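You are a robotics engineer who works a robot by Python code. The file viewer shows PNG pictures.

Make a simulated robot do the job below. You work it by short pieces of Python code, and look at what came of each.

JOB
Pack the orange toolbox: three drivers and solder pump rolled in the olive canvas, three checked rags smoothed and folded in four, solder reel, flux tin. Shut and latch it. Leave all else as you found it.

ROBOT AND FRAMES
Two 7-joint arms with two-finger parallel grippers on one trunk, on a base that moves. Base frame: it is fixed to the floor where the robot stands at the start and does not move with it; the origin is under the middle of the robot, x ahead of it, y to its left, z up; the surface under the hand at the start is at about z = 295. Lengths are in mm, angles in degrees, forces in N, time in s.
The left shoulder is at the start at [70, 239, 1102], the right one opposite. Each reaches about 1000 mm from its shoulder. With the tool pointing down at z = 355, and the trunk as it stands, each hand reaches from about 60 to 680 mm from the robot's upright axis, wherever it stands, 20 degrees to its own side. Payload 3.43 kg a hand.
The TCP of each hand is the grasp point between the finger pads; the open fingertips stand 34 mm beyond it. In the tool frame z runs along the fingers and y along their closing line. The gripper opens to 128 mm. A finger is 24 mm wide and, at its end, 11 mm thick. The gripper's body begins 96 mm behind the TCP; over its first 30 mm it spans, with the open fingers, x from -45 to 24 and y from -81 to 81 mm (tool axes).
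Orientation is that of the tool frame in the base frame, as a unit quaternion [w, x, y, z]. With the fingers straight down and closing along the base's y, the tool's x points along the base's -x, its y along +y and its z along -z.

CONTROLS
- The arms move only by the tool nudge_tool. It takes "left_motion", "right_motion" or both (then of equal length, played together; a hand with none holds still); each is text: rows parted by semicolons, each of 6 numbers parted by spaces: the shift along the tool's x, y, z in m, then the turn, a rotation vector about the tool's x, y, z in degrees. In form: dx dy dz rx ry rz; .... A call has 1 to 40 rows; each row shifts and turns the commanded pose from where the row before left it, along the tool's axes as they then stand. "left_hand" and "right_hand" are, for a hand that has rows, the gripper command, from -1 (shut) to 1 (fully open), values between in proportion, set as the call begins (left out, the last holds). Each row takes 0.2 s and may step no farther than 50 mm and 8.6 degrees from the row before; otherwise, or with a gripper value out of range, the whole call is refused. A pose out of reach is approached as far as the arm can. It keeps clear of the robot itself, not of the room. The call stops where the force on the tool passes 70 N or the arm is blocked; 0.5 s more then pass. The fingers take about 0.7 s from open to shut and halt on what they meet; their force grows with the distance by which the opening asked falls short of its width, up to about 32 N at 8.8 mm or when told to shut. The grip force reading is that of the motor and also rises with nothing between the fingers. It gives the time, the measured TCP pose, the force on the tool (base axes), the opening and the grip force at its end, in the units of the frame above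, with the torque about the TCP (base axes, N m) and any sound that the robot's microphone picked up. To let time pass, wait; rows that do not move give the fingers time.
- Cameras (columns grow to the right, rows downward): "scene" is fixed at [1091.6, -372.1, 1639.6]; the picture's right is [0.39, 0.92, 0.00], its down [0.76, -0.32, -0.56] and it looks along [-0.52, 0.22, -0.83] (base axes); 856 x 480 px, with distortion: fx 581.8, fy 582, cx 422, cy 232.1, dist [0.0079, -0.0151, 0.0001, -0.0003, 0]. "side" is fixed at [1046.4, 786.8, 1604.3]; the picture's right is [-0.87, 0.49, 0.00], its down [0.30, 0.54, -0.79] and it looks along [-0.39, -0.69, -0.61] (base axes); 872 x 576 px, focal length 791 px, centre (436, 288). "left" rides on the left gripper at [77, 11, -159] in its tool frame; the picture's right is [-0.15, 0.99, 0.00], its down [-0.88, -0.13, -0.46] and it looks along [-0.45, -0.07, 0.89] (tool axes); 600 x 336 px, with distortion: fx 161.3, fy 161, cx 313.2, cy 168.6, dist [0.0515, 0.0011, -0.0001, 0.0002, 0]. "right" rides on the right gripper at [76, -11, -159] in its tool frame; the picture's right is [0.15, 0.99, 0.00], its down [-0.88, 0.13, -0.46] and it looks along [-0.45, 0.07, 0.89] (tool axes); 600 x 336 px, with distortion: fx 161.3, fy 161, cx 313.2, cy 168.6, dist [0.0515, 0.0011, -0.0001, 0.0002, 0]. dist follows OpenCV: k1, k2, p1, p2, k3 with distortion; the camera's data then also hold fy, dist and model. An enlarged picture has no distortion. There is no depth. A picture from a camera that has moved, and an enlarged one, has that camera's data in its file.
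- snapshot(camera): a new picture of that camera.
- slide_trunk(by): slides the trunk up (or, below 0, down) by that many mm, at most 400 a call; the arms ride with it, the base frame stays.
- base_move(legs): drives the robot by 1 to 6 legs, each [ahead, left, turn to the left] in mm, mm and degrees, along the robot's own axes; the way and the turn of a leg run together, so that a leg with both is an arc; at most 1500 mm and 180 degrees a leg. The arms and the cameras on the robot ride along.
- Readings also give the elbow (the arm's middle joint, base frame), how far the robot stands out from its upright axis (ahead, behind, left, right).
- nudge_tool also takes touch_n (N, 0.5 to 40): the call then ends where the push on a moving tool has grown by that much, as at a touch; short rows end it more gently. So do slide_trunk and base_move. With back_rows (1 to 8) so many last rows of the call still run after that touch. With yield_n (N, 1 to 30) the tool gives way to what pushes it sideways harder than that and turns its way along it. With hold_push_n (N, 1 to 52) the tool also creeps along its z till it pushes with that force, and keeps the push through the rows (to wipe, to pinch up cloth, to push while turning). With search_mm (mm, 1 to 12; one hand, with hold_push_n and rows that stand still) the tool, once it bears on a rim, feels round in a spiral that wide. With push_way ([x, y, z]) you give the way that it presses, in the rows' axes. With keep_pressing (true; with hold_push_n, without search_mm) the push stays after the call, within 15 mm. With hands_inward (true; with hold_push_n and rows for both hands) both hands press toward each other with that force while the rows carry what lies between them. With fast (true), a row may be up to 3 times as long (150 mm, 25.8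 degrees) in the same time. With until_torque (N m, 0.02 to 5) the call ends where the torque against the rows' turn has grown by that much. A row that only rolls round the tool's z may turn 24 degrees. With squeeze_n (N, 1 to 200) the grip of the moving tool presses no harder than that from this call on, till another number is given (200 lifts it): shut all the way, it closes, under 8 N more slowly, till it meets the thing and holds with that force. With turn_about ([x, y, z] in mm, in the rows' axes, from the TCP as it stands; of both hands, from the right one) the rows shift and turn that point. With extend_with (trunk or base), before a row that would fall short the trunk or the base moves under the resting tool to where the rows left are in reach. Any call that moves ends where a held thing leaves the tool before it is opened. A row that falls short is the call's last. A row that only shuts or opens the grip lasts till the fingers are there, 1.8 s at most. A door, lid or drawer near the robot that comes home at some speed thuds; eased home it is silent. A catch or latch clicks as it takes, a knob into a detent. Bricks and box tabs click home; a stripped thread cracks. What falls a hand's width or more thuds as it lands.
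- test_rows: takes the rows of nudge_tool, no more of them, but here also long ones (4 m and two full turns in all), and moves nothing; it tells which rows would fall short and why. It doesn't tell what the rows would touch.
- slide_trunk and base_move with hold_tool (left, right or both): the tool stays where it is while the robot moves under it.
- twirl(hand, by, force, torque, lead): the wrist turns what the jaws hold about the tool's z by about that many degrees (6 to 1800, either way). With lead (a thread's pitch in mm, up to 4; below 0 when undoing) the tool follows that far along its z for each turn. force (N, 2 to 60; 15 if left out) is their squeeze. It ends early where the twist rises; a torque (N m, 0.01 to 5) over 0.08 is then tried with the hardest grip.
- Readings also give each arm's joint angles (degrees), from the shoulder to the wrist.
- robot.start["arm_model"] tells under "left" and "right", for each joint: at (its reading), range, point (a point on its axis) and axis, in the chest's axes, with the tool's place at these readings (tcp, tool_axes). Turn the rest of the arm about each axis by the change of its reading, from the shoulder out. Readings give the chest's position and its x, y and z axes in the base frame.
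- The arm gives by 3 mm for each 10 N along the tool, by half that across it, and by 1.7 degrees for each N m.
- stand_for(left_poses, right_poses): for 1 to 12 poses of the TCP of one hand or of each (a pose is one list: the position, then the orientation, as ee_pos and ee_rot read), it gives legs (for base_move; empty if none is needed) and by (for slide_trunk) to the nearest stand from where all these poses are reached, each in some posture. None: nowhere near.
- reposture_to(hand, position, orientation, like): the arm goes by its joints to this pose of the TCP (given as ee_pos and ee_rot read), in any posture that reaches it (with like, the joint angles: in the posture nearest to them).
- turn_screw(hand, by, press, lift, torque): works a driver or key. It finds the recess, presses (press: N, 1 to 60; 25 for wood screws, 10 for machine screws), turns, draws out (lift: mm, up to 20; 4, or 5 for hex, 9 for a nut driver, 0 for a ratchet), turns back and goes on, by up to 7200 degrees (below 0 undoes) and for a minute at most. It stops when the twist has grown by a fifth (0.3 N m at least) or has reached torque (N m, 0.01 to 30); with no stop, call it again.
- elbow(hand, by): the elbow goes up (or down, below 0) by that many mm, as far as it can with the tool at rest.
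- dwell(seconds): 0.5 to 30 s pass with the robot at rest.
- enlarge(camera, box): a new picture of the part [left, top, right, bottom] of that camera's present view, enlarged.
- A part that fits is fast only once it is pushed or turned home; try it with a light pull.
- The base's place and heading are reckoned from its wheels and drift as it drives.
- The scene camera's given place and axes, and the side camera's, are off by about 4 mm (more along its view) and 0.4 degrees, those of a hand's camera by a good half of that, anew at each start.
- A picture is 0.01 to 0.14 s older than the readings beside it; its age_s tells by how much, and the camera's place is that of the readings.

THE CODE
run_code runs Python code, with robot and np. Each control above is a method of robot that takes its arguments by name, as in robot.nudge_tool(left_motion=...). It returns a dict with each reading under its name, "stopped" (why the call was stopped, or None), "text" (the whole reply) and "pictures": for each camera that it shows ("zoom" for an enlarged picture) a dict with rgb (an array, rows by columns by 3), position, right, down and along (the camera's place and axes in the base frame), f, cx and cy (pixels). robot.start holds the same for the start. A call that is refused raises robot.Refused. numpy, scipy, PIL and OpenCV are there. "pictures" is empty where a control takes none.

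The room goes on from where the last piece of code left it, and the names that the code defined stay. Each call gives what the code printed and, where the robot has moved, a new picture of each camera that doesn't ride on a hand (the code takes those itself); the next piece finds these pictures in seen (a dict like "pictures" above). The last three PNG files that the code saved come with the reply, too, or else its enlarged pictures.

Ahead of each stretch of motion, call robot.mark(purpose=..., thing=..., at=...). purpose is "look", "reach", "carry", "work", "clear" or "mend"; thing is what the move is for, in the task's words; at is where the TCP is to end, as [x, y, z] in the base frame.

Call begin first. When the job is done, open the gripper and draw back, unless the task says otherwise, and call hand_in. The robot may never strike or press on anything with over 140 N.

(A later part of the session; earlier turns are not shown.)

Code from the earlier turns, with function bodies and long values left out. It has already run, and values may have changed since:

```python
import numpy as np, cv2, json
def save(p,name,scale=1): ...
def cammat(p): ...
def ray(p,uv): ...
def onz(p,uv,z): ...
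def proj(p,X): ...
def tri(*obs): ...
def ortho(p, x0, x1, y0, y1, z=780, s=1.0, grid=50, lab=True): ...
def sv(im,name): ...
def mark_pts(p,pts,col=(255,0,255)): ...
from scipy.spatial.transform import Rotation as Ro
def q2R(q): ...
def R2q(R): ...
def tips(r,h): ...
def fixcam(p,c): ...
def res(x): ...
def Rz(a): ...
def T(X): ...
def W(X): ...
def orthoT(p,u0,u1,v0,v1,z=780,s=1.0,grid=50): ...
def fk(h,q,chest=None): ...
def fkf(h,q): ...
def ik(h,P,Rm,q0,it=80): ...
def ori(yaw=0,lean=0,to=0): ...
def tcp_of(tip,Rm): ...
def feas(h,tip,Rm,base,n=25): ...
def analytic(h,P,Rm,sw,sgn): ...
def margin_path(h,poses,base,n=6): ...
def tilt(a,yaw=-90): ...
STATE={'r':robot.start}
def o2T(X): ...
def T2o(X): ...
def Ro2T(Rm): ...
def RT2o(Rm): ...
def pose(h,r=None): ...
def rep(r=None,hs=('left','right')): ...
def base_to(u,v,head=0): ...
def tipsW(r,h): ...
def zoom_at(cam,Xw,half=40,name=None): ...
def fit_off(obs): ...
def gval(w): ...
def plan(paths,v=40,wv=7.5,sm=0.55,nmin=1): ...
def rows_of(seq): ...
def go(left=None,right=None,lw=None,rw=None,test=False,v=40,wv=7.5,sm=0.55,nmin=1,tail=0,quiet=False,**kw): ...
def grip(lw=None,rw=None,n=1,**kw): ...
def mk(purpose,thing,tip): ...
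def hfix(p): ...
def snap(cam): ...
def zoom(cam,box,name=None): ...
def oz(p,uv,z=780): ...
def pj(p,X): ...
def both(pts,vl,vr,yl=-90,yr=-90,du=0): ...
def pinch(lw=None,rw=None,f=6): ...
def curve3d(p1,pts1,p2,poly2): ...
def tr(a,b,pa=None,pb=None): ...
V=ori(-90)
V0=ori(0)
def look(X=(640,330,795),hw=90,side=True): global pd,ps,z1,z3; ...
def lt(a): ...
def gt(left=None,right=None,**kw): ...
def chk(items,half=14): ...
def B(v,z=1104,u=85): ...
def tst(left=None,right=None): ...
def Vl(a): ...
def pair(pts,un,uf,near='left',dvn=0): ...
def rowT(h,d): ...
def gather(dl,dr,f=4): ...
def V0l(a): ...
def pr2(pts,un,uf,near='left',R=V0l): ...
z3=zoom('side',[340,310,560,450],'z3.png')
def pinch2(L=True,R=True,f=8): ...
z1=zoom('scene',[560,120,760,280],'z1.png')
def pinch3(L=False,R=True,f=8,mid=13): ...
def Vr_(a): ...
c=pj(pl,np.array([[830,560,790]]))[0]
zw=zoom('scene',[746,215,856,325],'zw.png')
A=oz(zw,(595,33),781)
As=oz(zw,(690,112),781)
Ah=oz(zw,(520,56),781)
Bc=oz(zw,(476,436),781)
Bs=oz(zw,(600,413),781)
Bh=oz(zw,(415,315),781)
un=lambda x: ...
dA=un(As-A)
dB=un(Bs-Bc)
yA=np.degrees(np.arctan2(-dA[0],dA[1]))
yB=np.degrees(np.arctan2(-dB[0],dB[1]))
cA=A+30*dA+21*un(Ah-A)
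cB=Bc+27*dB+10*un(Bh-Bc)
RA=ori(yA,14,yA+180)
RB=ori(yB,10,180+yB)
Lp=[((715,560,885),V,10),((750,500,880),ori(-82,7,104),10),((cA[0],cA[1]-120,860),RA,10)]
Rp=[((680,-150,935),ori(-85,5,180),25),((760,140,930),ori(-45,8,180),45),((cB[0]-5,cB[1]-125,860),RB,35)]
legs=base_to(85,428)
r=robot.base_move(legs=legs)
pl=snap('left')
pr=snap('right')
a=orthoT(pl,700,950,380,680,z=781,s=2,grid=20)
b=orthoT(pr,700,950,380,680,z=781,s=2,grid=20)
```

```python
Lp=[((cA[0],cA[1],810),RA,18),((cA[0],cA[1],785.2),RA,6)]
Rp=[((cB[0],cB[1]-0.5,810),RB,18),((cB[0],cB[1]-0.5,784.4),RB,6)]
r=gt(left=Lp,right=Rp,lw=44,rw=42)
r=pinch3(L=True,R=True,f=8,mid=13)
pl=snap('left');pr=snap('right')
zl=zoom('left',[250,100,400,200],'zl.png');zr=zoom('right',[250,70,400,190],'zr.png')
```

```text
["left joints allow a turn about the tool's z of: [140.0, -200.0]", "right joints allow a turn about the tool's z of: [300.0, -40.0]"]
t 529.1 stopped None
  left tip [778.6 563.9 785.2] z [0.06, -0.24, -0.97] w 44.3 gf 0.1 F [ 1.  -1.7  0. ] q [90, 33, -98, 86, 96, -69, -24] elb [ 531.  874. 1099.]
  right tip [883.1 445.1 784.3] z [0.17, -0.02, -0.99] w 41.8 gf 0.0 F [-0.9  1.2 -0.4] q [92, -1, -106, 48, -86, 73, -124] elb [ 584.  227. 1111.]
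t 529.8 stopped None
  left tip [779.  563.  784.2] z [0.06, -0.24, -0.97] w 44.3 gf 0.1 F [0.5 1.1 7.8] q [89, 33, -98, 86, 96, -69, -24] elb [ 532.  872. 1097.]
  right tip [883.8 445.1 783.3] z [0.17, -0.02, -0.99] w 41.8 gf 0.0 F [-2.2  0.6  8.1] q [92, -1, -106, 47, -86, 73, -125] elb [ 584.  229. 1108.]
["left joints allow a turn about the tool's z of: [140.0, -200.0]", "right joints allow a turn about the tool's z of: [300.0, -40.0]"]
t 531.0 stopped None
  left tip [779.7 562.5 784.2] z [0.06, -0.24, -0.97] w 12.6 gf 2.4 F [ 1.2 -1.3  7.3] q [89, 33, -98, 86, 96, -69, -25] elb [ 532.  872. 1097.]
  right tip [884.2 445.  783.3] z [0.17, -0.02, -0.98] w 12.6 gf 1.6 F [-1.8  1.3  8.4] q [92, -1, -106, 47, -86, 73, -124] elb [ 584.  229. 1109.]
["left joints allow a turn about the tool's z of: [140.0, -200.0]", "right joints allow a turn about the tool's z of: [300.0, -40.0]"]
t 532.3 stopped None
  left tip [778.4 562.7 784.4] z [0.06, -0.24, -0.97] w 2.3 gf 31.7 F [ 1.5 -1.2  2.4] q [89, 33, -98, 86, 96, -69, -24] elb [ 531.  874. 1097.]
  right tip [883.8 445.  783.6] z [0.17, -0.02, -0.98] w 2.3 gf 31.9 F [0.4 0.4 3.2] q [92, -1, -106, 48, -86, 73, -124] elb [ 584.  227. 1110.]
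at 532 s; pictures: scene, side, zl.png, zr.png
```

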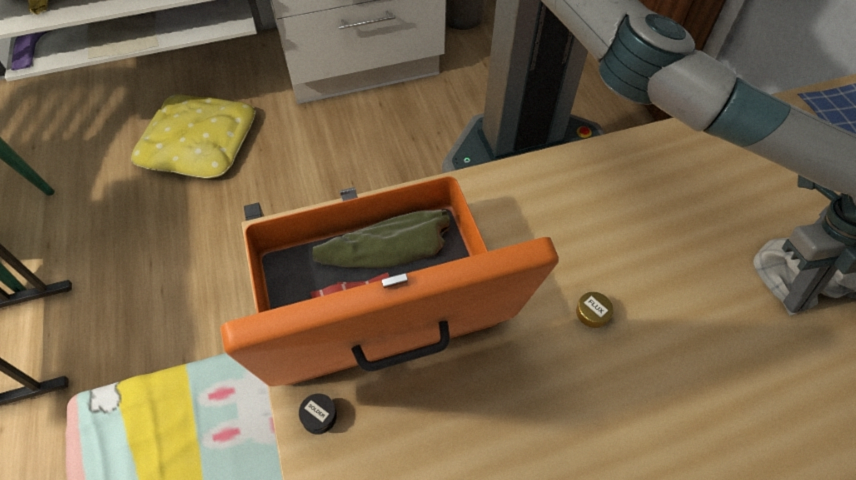

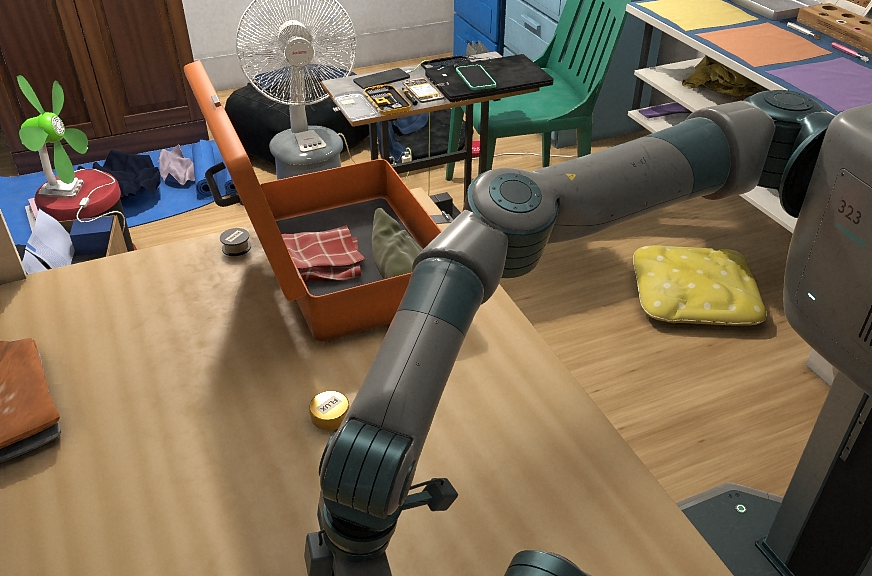

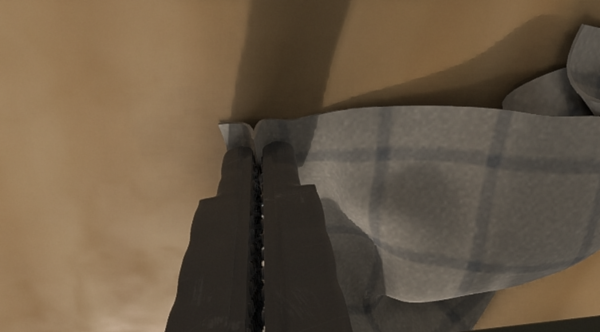

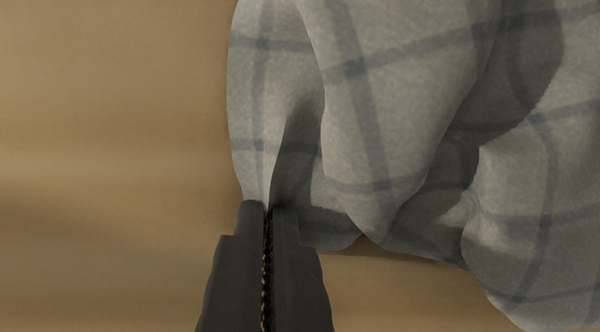

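```python
mk('work','white checked rag, smoothing',(510,440,784))
RA2=ori(-90,14,90);RB2=ori(-90,10,90)
Lp=[((775,572,830),RA,14),((765,575,920),ori(-84,14,96),24),((755,555,1020),RA2,24)]
Rp=[((870,430,832),ori(-18,10,162),14),((815,375,922),ori(-58,10,122),24),((755,333,1020),RB2,24)]
r=gt(left=Lp,right=Rp,tail=2)
look((760,440,900),150)
pr=snap('right');zr=zoom('right',[150,0,480,200],'zr.png')
```

```text
["left joints allow a turn about the tool's z of: [130.0, -230.0]", "right joints allow a turn about the tool's z of: [220.0, -140.0]"]
t 536.8 stopped None
  left tip [ 755.8  554.5 1019. ] z [-0.0, -0.24, -0.97] w 2.3 gf 32.2 F [ 0.7 -1.  -0.9] q [106, 31, -89, 82, 111, -90, -37] elb [ 524.  859. 1212.]
  right tip [ 754.3  331.9 1017.8] z [0.0, -0.17, -0.99] w 2.3 gf 32.4 F [ 0.2  0.3 -0.8] q [116, 14, -106, 76, -69, 96, -33] elb [ 539.  111. 1284.]
at 537 s; pictures: scene, side, z1.png, z3.png, zr.png
```

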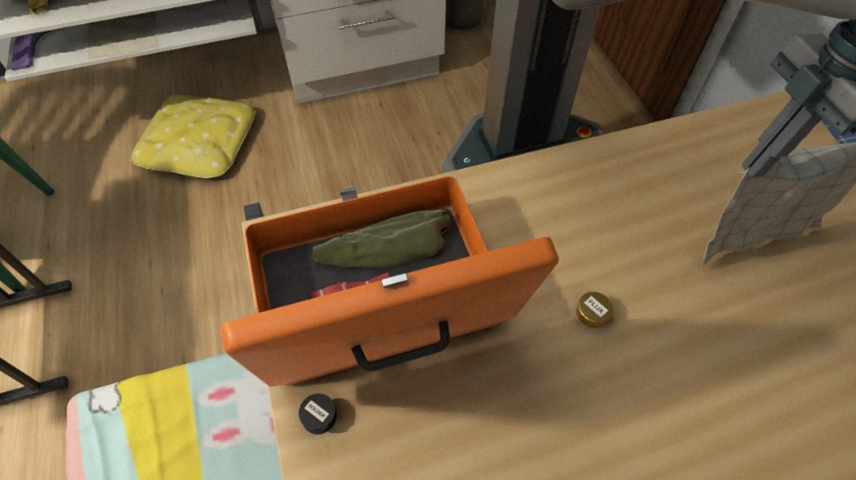

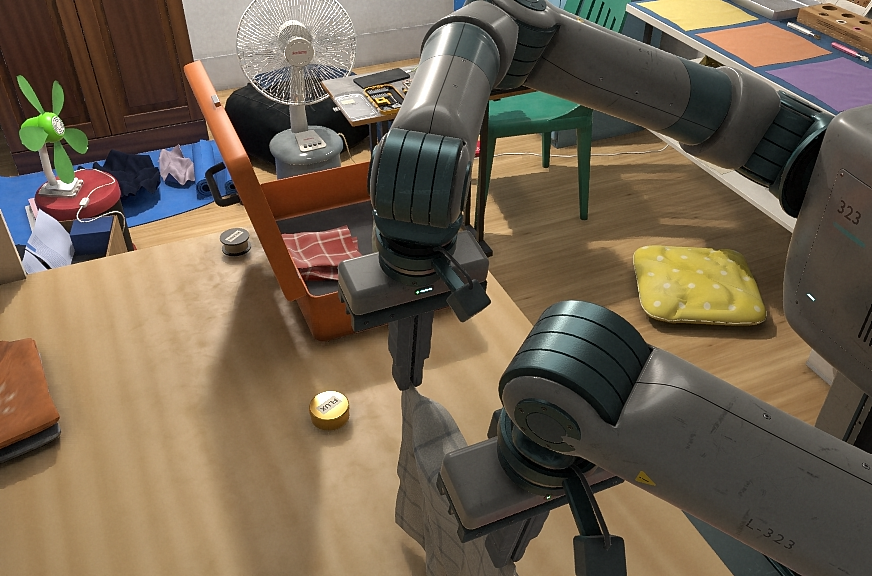

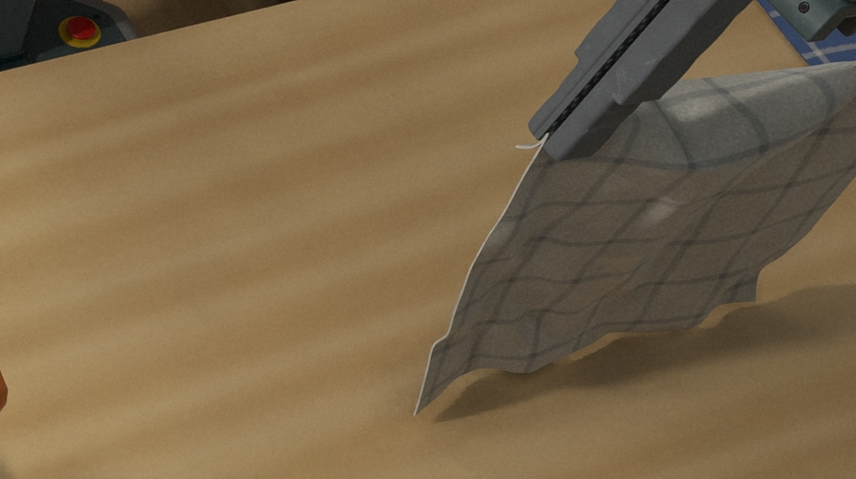

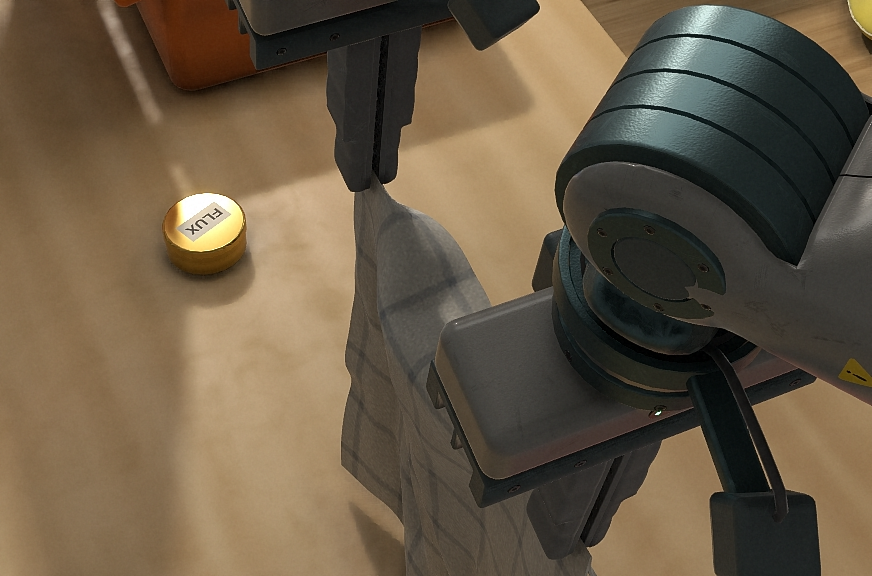

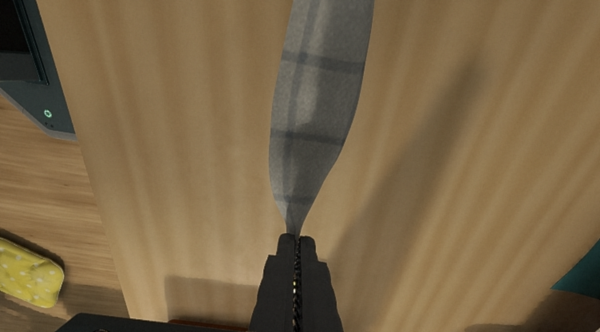

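```python
print(tr((416,413),(342,465),z1,z3));print([oz(z1,(755,300),z).round().tolist() for z in (790,800,810)])
```

```text
(array([776.4, 339.9, 792. ]), array([0.2, 0.2]))
[[767.0, 587.0, 790.0], [771.0, 577.0, 800.0], [775.0, 567.0, 810.0]]
at 537 s; pictures: none, as the robot has not moved
```

```python
def Ru(a,R0): return Ro.from_rotvec([0,np.radians(a),0]).as_matrix()@R0   # body leans toward +u by a
pts=[(792,1018,0,12),(770,1003,0,12),(680,925,0,22),(595,850,12,22),(535,803,26,14),(529,793,12,5),(530,787,0,4)]
Lp=[((u,562,z+0.8),Ru(a,RA2),s) for u,z,a,s in pts];Rp=[((u,326,z),Ru(a,RB2),s) for u,z,a,s in pts]
r=gt(left=Lp,right=Rp)
look((620,440,790),130,side=False)
pl=snap('left');pr=snap('right');zr=zoom('right',[150,0,520,200],'zr.png')
```

```text
["left joints allow a turn about the tool's z of: [170.0, -170.0]", "right joints allow a turn about the tool's z of: [160.0, -180.0]"]
t 543.8 stopped None
  left tip [530.2 562.7 786.8] z [-0.0, -0.24, -0.97] w 2.3 gf 31.9 F [ 1.2 -2.3  0.1] q [90, 47, -100, 132, 84, -69, -4] elb [ 472.  957. 1099.]
  right tip [530.3 326.8 787.4] z [-0.0, -0.17, -0.98] w 2.3 gf 32.2 F [-0.2  1.3 -0.1] q [105, 20, -116, 125, -88, 75, 11] elb [ 558.   68. 1199.]
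at 544 s; pictures: scene, side, z1.png, zr.png
```

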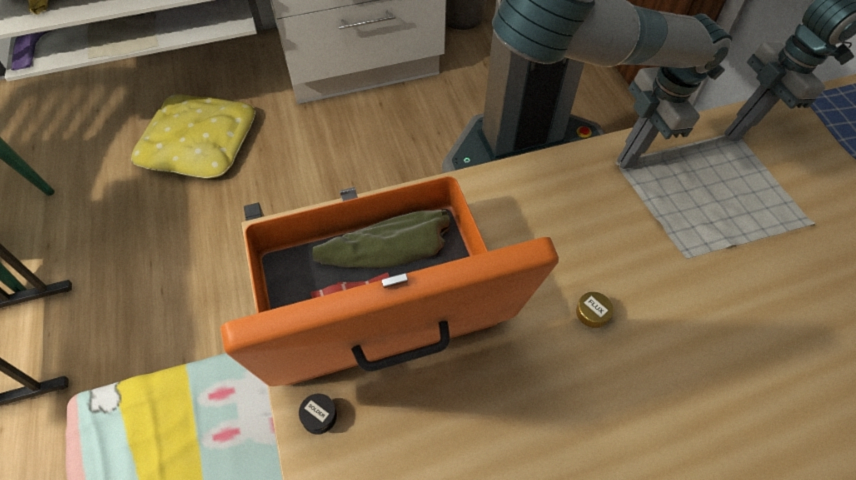

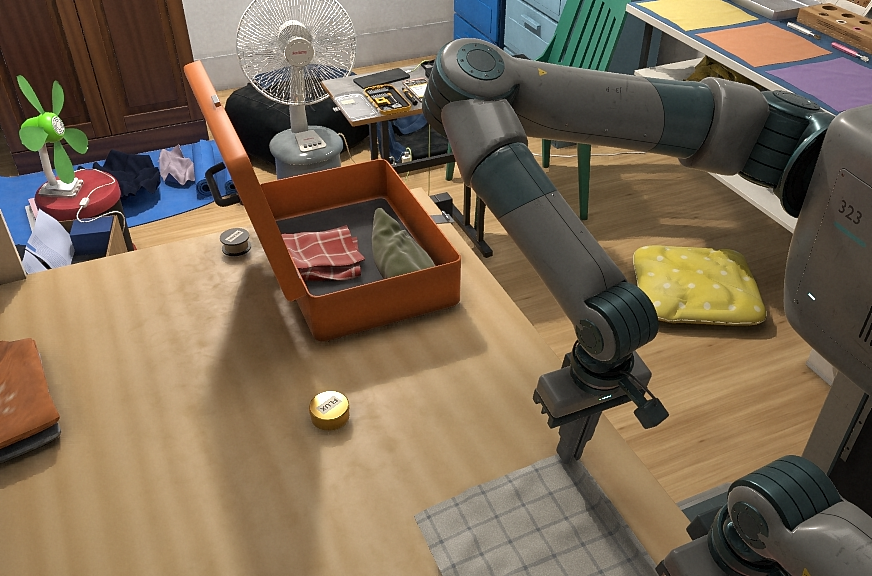

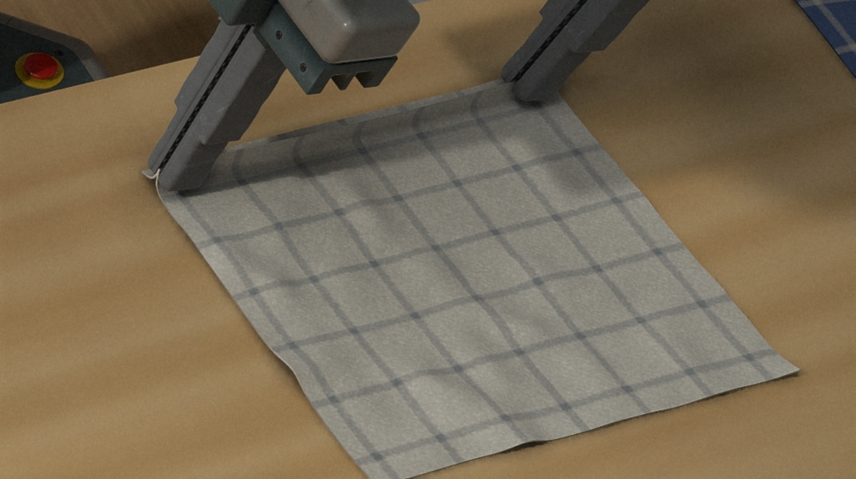

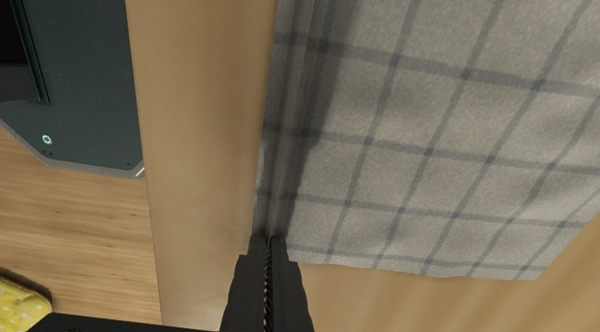

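```python
z='0 0 0 0 0 0'
STATE['r']=robot.nudge_tool(left_motion=z+';'+z,right_motion=z+';'+z,hold_push_n=4);rep()
l0,Rl=pose('left');r0,Rr=pose('right')
r=go(left=[(l0+[-0.3,0,0],Rl,0.3),(l0+[-22,0,0],Rl,8)],right=[(r0+[-0.3,0,0],Rr,0.3),(r0+[-22,0,0],Rr,8)],lw=44,rw=42)
l0,Rl=pose('left');r0,Rr=pose('right')
r=gt(left=[(l0+[0,3,25],Rl,10)],right=[(r0+[0,3,25],Rr,10)])
look((620,440,790),135,side=False)
sv(orthoT(z1,440,790,280,620,z=781,s=2.5,grid=20),'o.png')
```

```text
t 544.7 stopped None
  left tip [530.2 561.9 784.6] z [-0.0, -0.24, -0.97] w 2.3 gf 31.5 F [ 1.1 -0.9  0.8] q [90, 47, -100, 132, 84, -69, -4] elb [ 472.  956. 1097.]
  right tip [530.7 326.5 784.7] z [-0.0, -0.17, -0.98] w 2.3 gf 32.0 F [-0.   1.  -0.2] q [105, 20, -116, 125, -88, 74, 11] elb [ 559.   68. 1197.]
["left joints allow a turn about the tool's z of: [170.0, -170.0]", "right joints allow a turn about the tool's z of: [150.0, -180.0]"]
t 546.7 stopped None
  left tip [508.4 561.6 784.2] z [0.01, -0.24, -0.97] w 43.7 gf 0.5 F [ 1.6 -0.6  0.5] q [89, 47, -100, 137, 81, -69, 0] elb [ 468.  959. 1094.]
  right tip [509.  326.1 784.5] z [-0.0, -0.17, -0.98] w 42.2 gf 0.0 F [ 1.   0.5 -1.4] q [105, 20, -116, 129, -89, 75, 15] elb [ 560.   71. 1196.]
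["left joints allow a turn about the tool's z of: [170.0, -170.0]", "right joints allow a turn about the tool's z of: [160.0, -180.0]"]
t 548.3 stopped None
  left tip [508.7 564.5 809. ] z [0.01, -0.24, -0.97] w 43.7 gf 0.0 F [ 1.  -0.3 -0.6] q [92, 48, -98, 137, 85, -70, -1] elb [ 465.  963. 1109.]
  right tip [508.6 329.4 809.4] z [-0.0, -0.17, -0.98] w 42.2 gf 0.0 F [ 0.   0.5 -0.5] q [107, 20, -114, 129, -86, 76, 14] elb [ 556.   70. 1212.]
at 548 s; pictures: scene, side, z1.png, o.png
```

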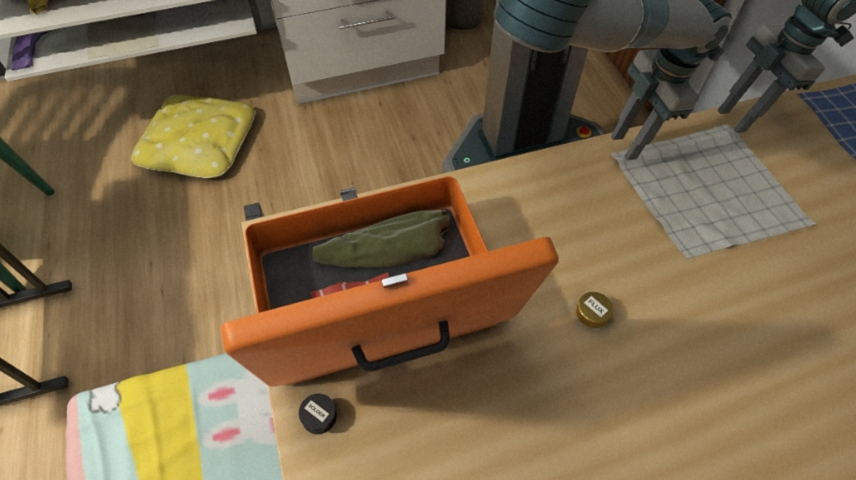

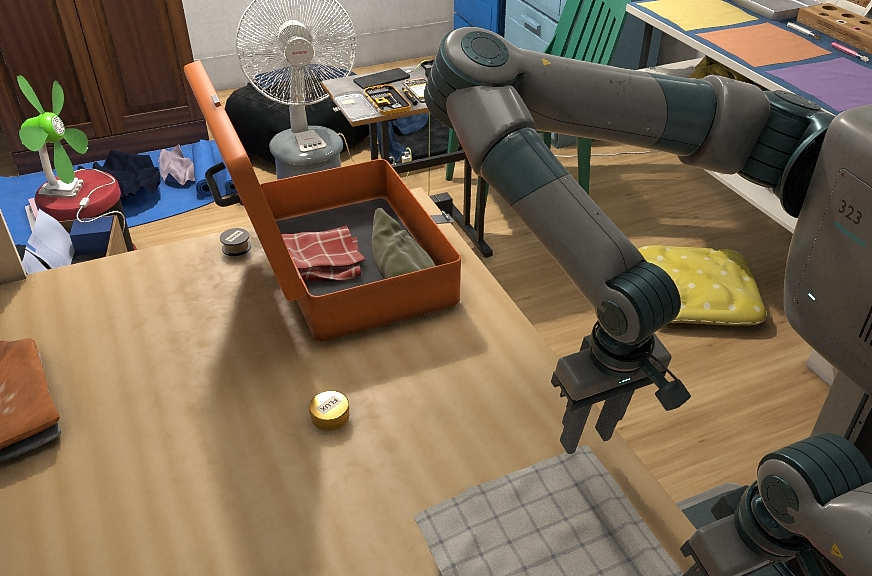

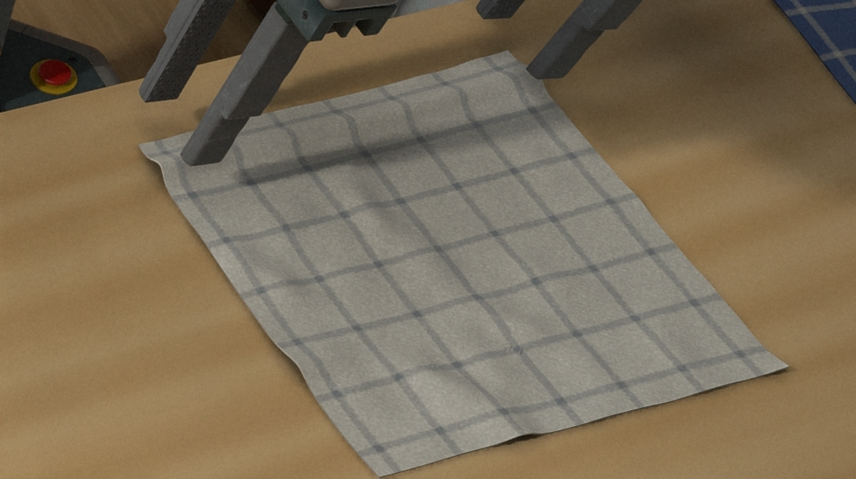

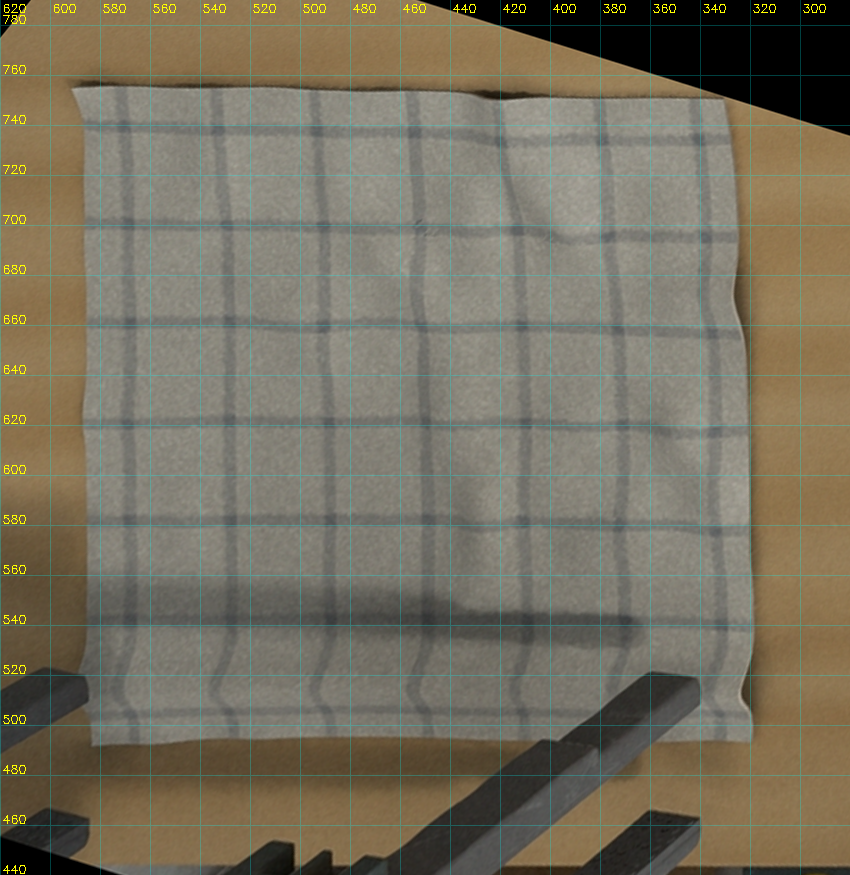

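```python
mk('reach','white checked rag, middle line',(624,455,781))
Lp=[((510,520,835),ori(-55,8,90),14),((514,455,820),V0,16),((514,452,800),V0,8),((514,452,782.3),V0,6)]
Rp=[((640,360,845),ori(-55,5,90),30),((734,452,820),V0,28),((736,458,800),V0,8),((736,458,782.3),V0,6)]
r=gt(left=Lp,right=Rp,lw=44,rw=44)
r=pinch3(L=True,R=True,f=8,mid=13)
look((620,440,790),135,side=False)
```

```text
["left joints allow a turn about the tool's z of: [270.0, -70.0]", "right joints allow a turn about the tool's z of: [290.0, -60.0]"]
t 552.9 stopped None
  left tip [513.4 451.7 782.4] z [-0.0, -0.0, -1.0] w 43.7 gf 0.1 F [-1.7 -2.9 -0.1] q [92, 19, -101, 125, 86, -80, 106] elb [ 570.  778. 1116.]
  right tip [736.6 457.1 783. ] z [-0.0, 0.0, -1.0] w 42.2 gf 0.0 F [-0.9  1.3  0.5] q [94, 8, -105, 78, -83, 77, -110] elb [ 585.  159. 1127.]
t 553.6 stopped None
  left tip [513.6 451.8 781.4] z [0.0, 0.0, -1.0] w 43.5 gf 0.2 F [-1.3 -3.9 10.8] q [92, 19, -102, 125, 85, -80, 106] elb [ 570.  778. 1114.]
  right tip [736.7 457.3 781.5] z [0.0, 0.0, -1.0] w 42.2 gf 0.1 F [-0.3  1.5  7.1] q [94, 8, -105, 78, -83, 77, -110] elb [ 585.  160. 1126.]
["left joints allow a turn about the tool's z of: [270.0, -70.0]", "right joints allow a turn about the tool's z of: [300.0, -60.0]"]
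t 554.7 stopped None
  left tip [513.4 451.7 781.5] z [-0.0, 0.0, -1.0] w 12.0 gf 1.5 F [-0.9 -2.7  7.1] q [92, 19, -102, 125, 86, -80, 106] elb [ 570.  778. 1114.]
  right tip [736.6 457.3 781.5] z [0.0, 0.0, -1.0] w 12.6 gf 1.4 F [-1.8  0.5  8. ] q [94, 8, -105, 78, -83, 77, -110] elb [ 585.  160. 1125.]
["left joints allow a turn about the tool's z of: [270.0, -70.0]", "right joints allow a turn about the tool's z of: [300.0, -60.0]"]
t 560.5 stopped None
  left tip [513.  451.8 781.8] z [-0.0, 0.0, -1.0] w 2.7 gf 6.0 F [-1.6 -2.8  0.9] q [92, 19, -101, 125, 86, -80, 106] elb [ 570.  777. 1115.]
  right tip [736.6 457.2 781.7] z [-0.0, 0.0, -1.0] w 2.3 gf 31.7 F [-0.9  0.8  2.7] q [94, 8, -105, 78, -83, 77, -110] elb [ 585.  160. 1126.]
at 561 s; pictures: scene, side, z1.png
```

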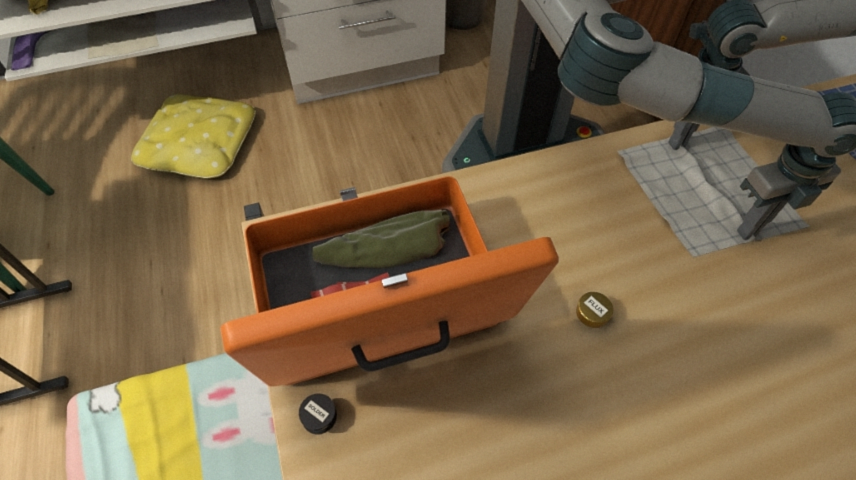

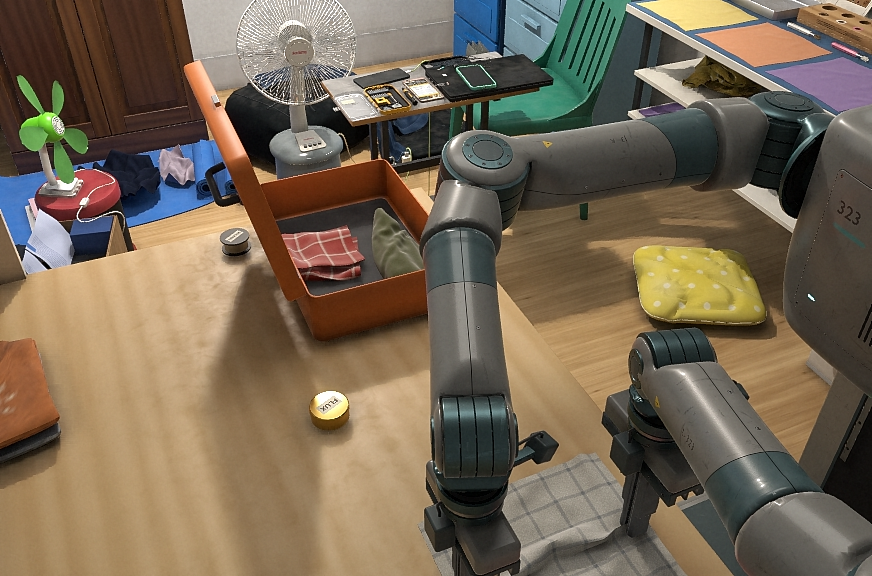

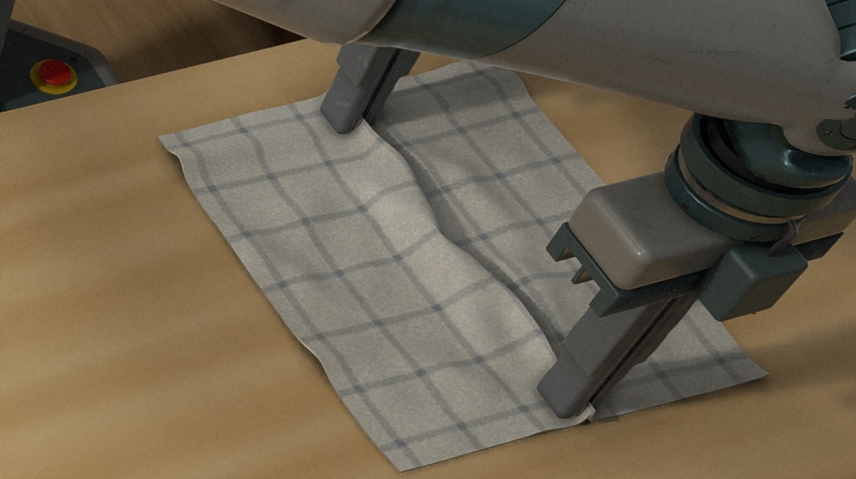

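```python
mk('work','white checked rag, first fold',(620,282,790))
Lp=[((512,452,830),V0,12),((506,445,917),V0,20)]
Rp=[((736,455,830),V0,12),((733,445,917),V0,20)]
r=gt(left=Lp,right=Rp,tail=1)
look((620,440,850),135)
```

```text
["left joints allow a turn about the tool's z of: [280.0, -70.0]", "right joints allow a turn about the tool's z of: [310.0, -60.0]"]
t 564.0 stopped None
  left tip [506.  445.4 916.8] z [0.0, 0.0, -1.0] w 2.7 gf 5.3 F [-1.5 -2.9 -0.7] q [104, 19, -90, 125, 103, -86, 106] elb [ 558.  778. 1204.]
  right tip [732.5 445.1 915.8] z [0.01, 0.0, -1.0] w 2.3 gf 32.7 F [-1.1  1.7 -0.8] q [104, 10, -98, 80, -76, 86, -112] elb [ 573.  143. 1200.]
at 564 s; pictures: scene, side, z1.png, z3.png
```

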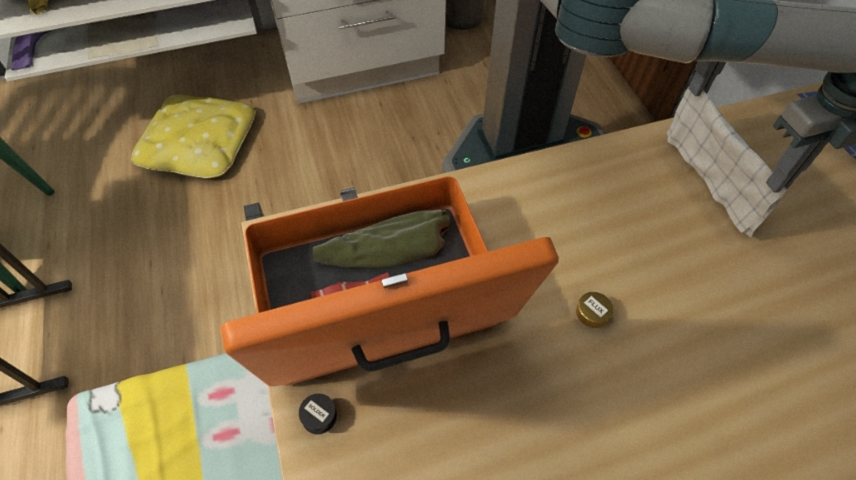

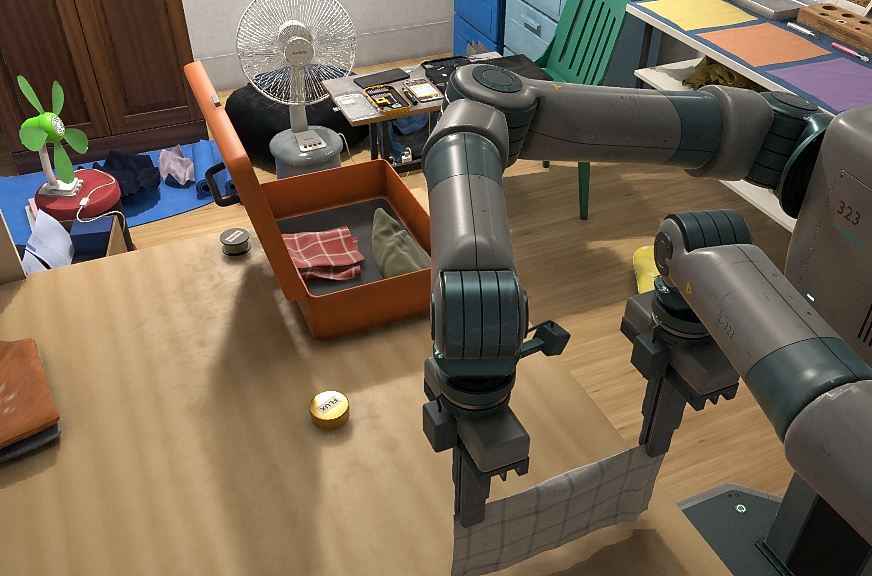

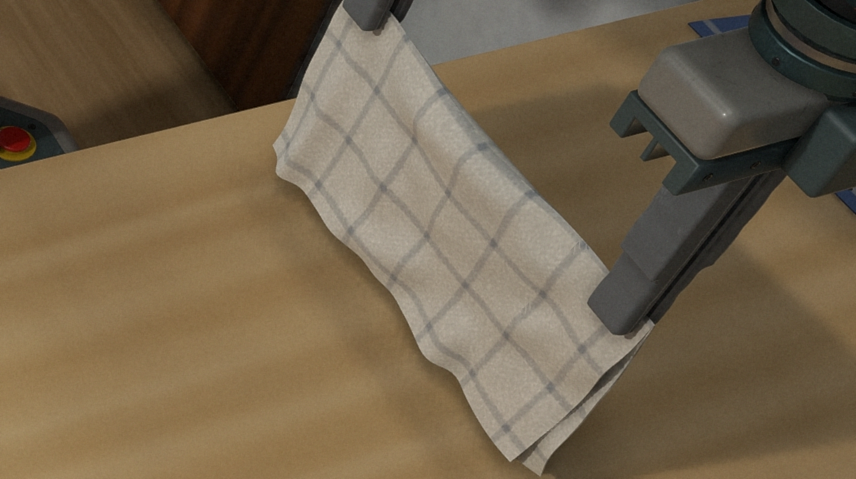

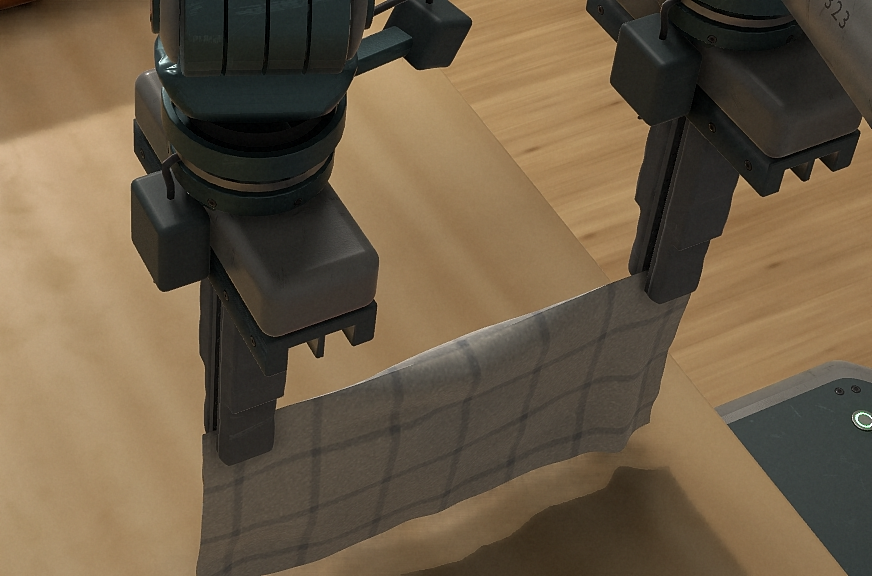

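```python
P=pr2([(420,897,-4,14),(355,843,-12,18),(305,805,-22,14),(282,790,-26,8)],505.5,733)
r=gt(**P)
P=pr2([(281.8,790.2,-26,0.15),(273,815,-22,10)],505.5,733)
r=gt(**P,lw=16,rw=16)
look((620,330,790),120)
```

```text
["left joints allow a turn about the tool's z of: [270.0, -70.0]", "right joints allow a turn about the tool's z of: [330.0, -40.0]"]
t 569.1 stopped None
  left tip [505.6 281.6 790.4] z [0.0, 0.44, -0.9] w 2.7 gf 5.7 F [-1.8 -2.7  1.1] q [96, -21, -106, 85, 103, -98, 103] elb [ 545.  487. 1133.]
  right tip [733.4 281.9 790.4] z [-0.01, 0.44, -0.9] w 2.3 gf 31.9 F [-2.2  2.4 -0.8] q [86, 42, -94, 93, -75, 64, -134] elb [ 497.  -75. 1078.]
["left joints allow a turn about the tool's z of: [270.0, -70.0]", "right joints allow a turn about the tool's z of: [330.0, -40.0]"]
t 571.7 stopped None
  left tip [505.8 272.7 815.1] z [-0.0, 0.38, -0.92] w 15.8 gf 0.2 F [-1.7 -2.3  0.2] q [97, -19, -103, 87, 103, -97, 104] elb [ 548.  497. 1148.]
  right tip [733.  273.9 815.7] z [0.0, 0.37, -0.93] w 16.4 gf 0.0 F [-2.1  2.  -0.9] q [90, 42, -95, 94, -77, 68, -130] elb [ 500.  -73. 1100.]
at 572 s; pictures: scene, side, z1.png, z3.png
```

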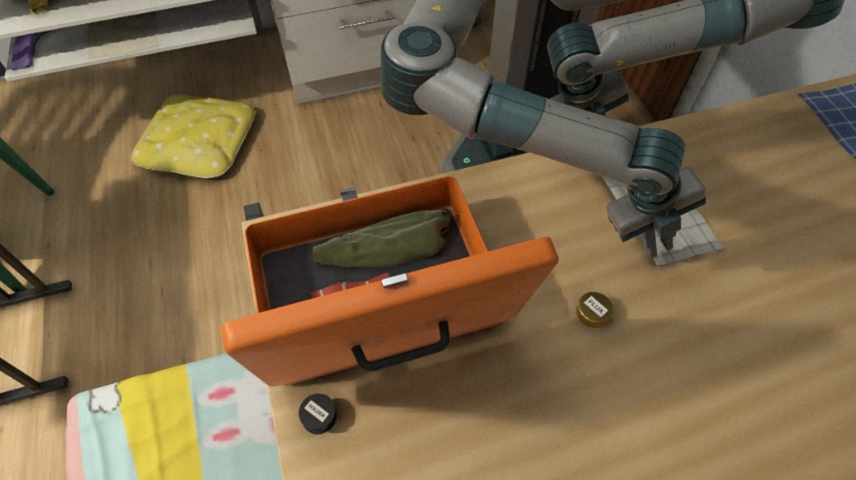

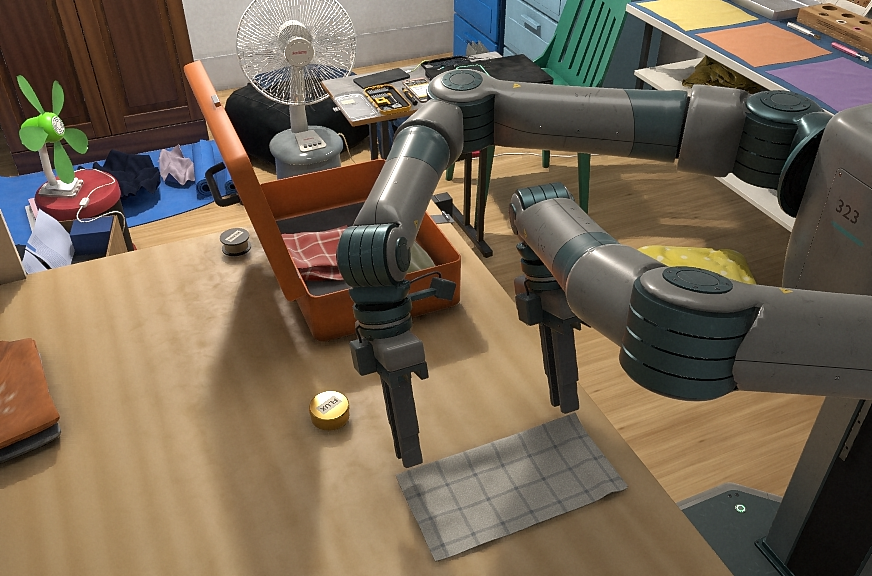

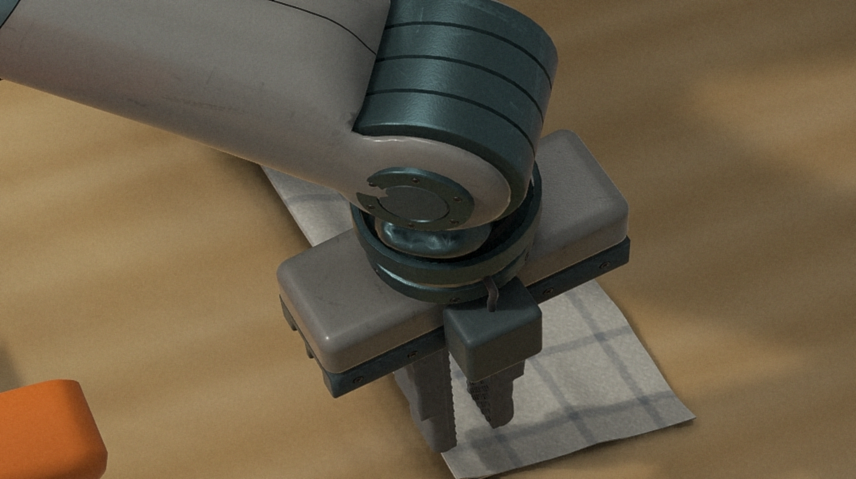

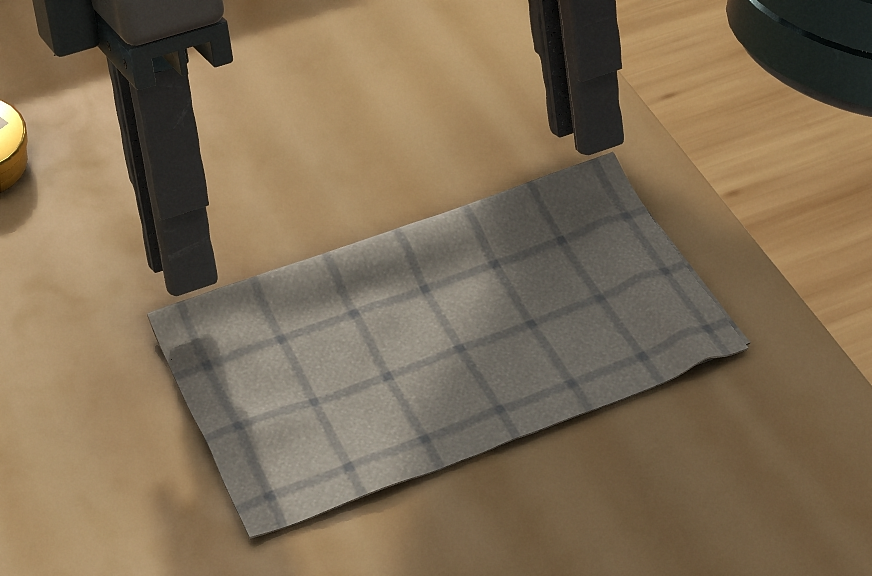

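```python
mk('reach','blue checked rag',(597,801,787))
Vd=ori(-90,24,270)
Lp=[((530,400,860),ori(-25,22,270),35),((590,680,860),ori(-80,24,270),45),((597,795,825),Vd,30)]
Rp=[((715,275,850),V0l(-14),10),((620,300,875),V0l(-4),16),((540,330,875),V0,16)]
r=gt(left=Lp,right=Rp,lw=128,rw=44)
print(r['stands out'])
pl=snap('left');save(pl,'pl.png')
sv(orthoT(pl,430,780,700,1120,z=781,s=2,grid=20),'o.png')
```

```text
["left joints allow a turn about the tool's z of: [150.0, -190.0]", "right joints allow a turn about the tool's z of: [260.0, -80.0]"]
t 576.6 stopped None
  left tip [596.7 795.6 822.1] z [-0.0, 0.4, -0.92] w 128.1 gf 0.1 F [0.5 0.5 0.3] q [103, 50, -113, 121, 82, -97, -20] elb [ 445.  978. 1159.]
  right tip [539.3 329.5 874.7] z [0.0, 0.0, -1.0] w 44.3 gf 0.0 F [-1.   1.2 -0.3] q [105, 31, -100, 127, -81, 80, -85] elb [ 529.   -6. 1198.]
[590.0, 300.0, 630.0, 500.0]
at 577 s; pictures: scene, side, pl.png, o.png
```

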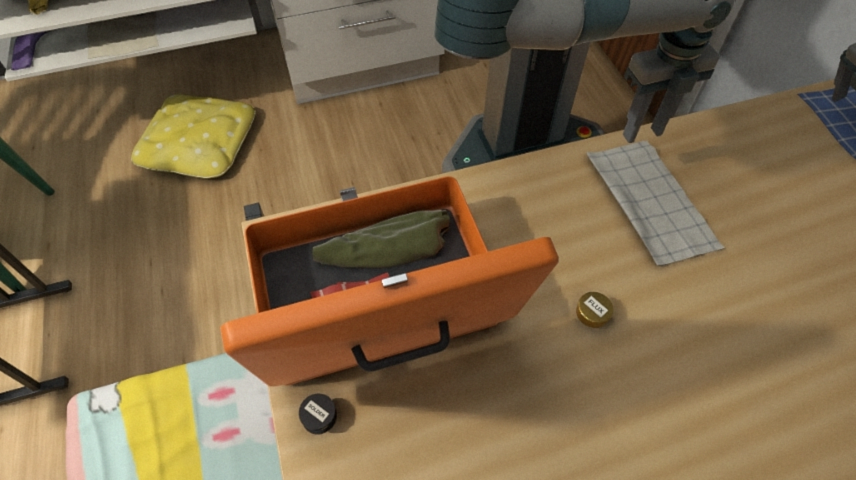

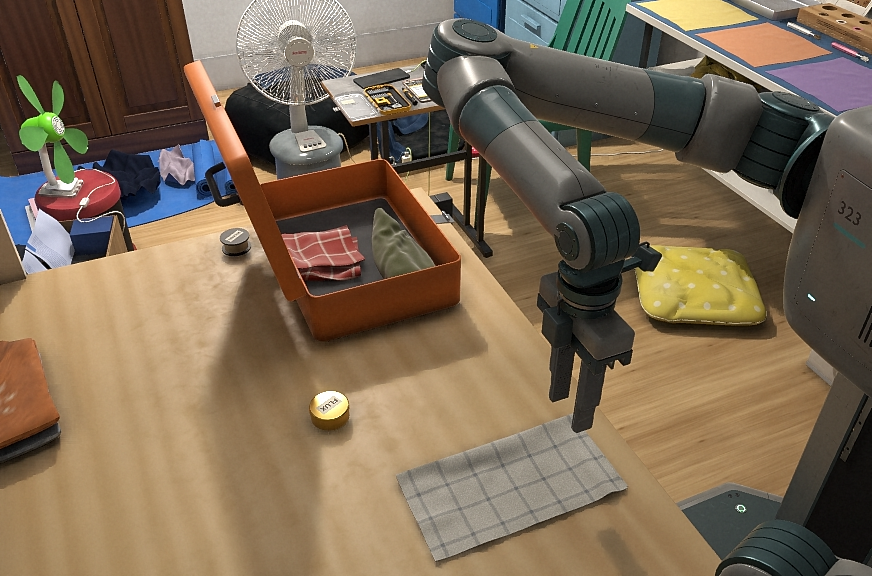

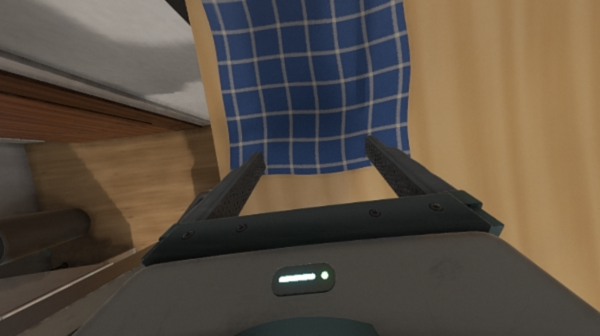

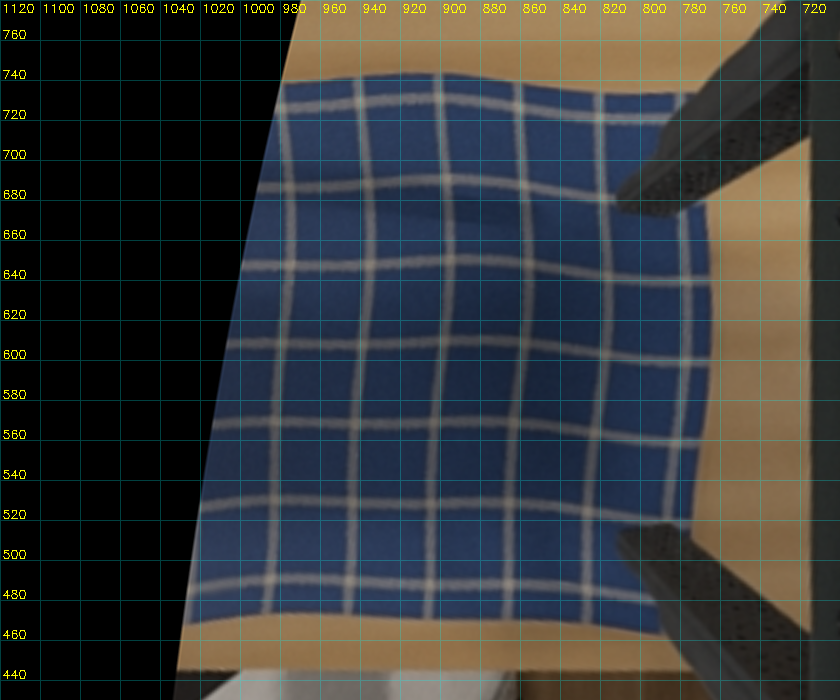

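```python
r=gt(left=[((598,799,797),Vd,10),((598,799,786.8),Vd,4)])
mk('carry','blue checked rag',(612,549,787))
l0,Rl=pose('left')
r=go(left=[(l0+[0,-0.3,0],Rl,0.2),((612,549,l0[2]),Rl,18)],hold_push_n=4)
look((620,640,790),110,side=False)
pl=snap('left')
sv(orthoT(pl,430,780,480,860,z=781,s=2,grid=20),'o.png')
```

```text
["left joints allow a turn about the tool's z of: [150.0, -190.0]"]
t 578.3 stopped None
  left tip [598.5 798.1 786.6] z [-0.0, 0.4, -0.92] w 128.1 gf 0.0 F [ 0.2 -0.1  1.5] q [99, 50, -114, 120, 78, -95, -20] elb [ 450.  976. 1139.]
["left joints allow a turn about the tool's z of: [170.0, -170.0]"]
t 582.4 stopped None
  left tip [611.7 554.8 786. ] z [-0.0, 0.42, -0.91] w 128.1 gf 0.1 F [-0.9  7.9 29.2] q [93, 18, -105, 107, 88, -100, -1] elb [ 572.  768. 1117.]
at 582 s; pictures: scene, side, z1.png, o.png
```

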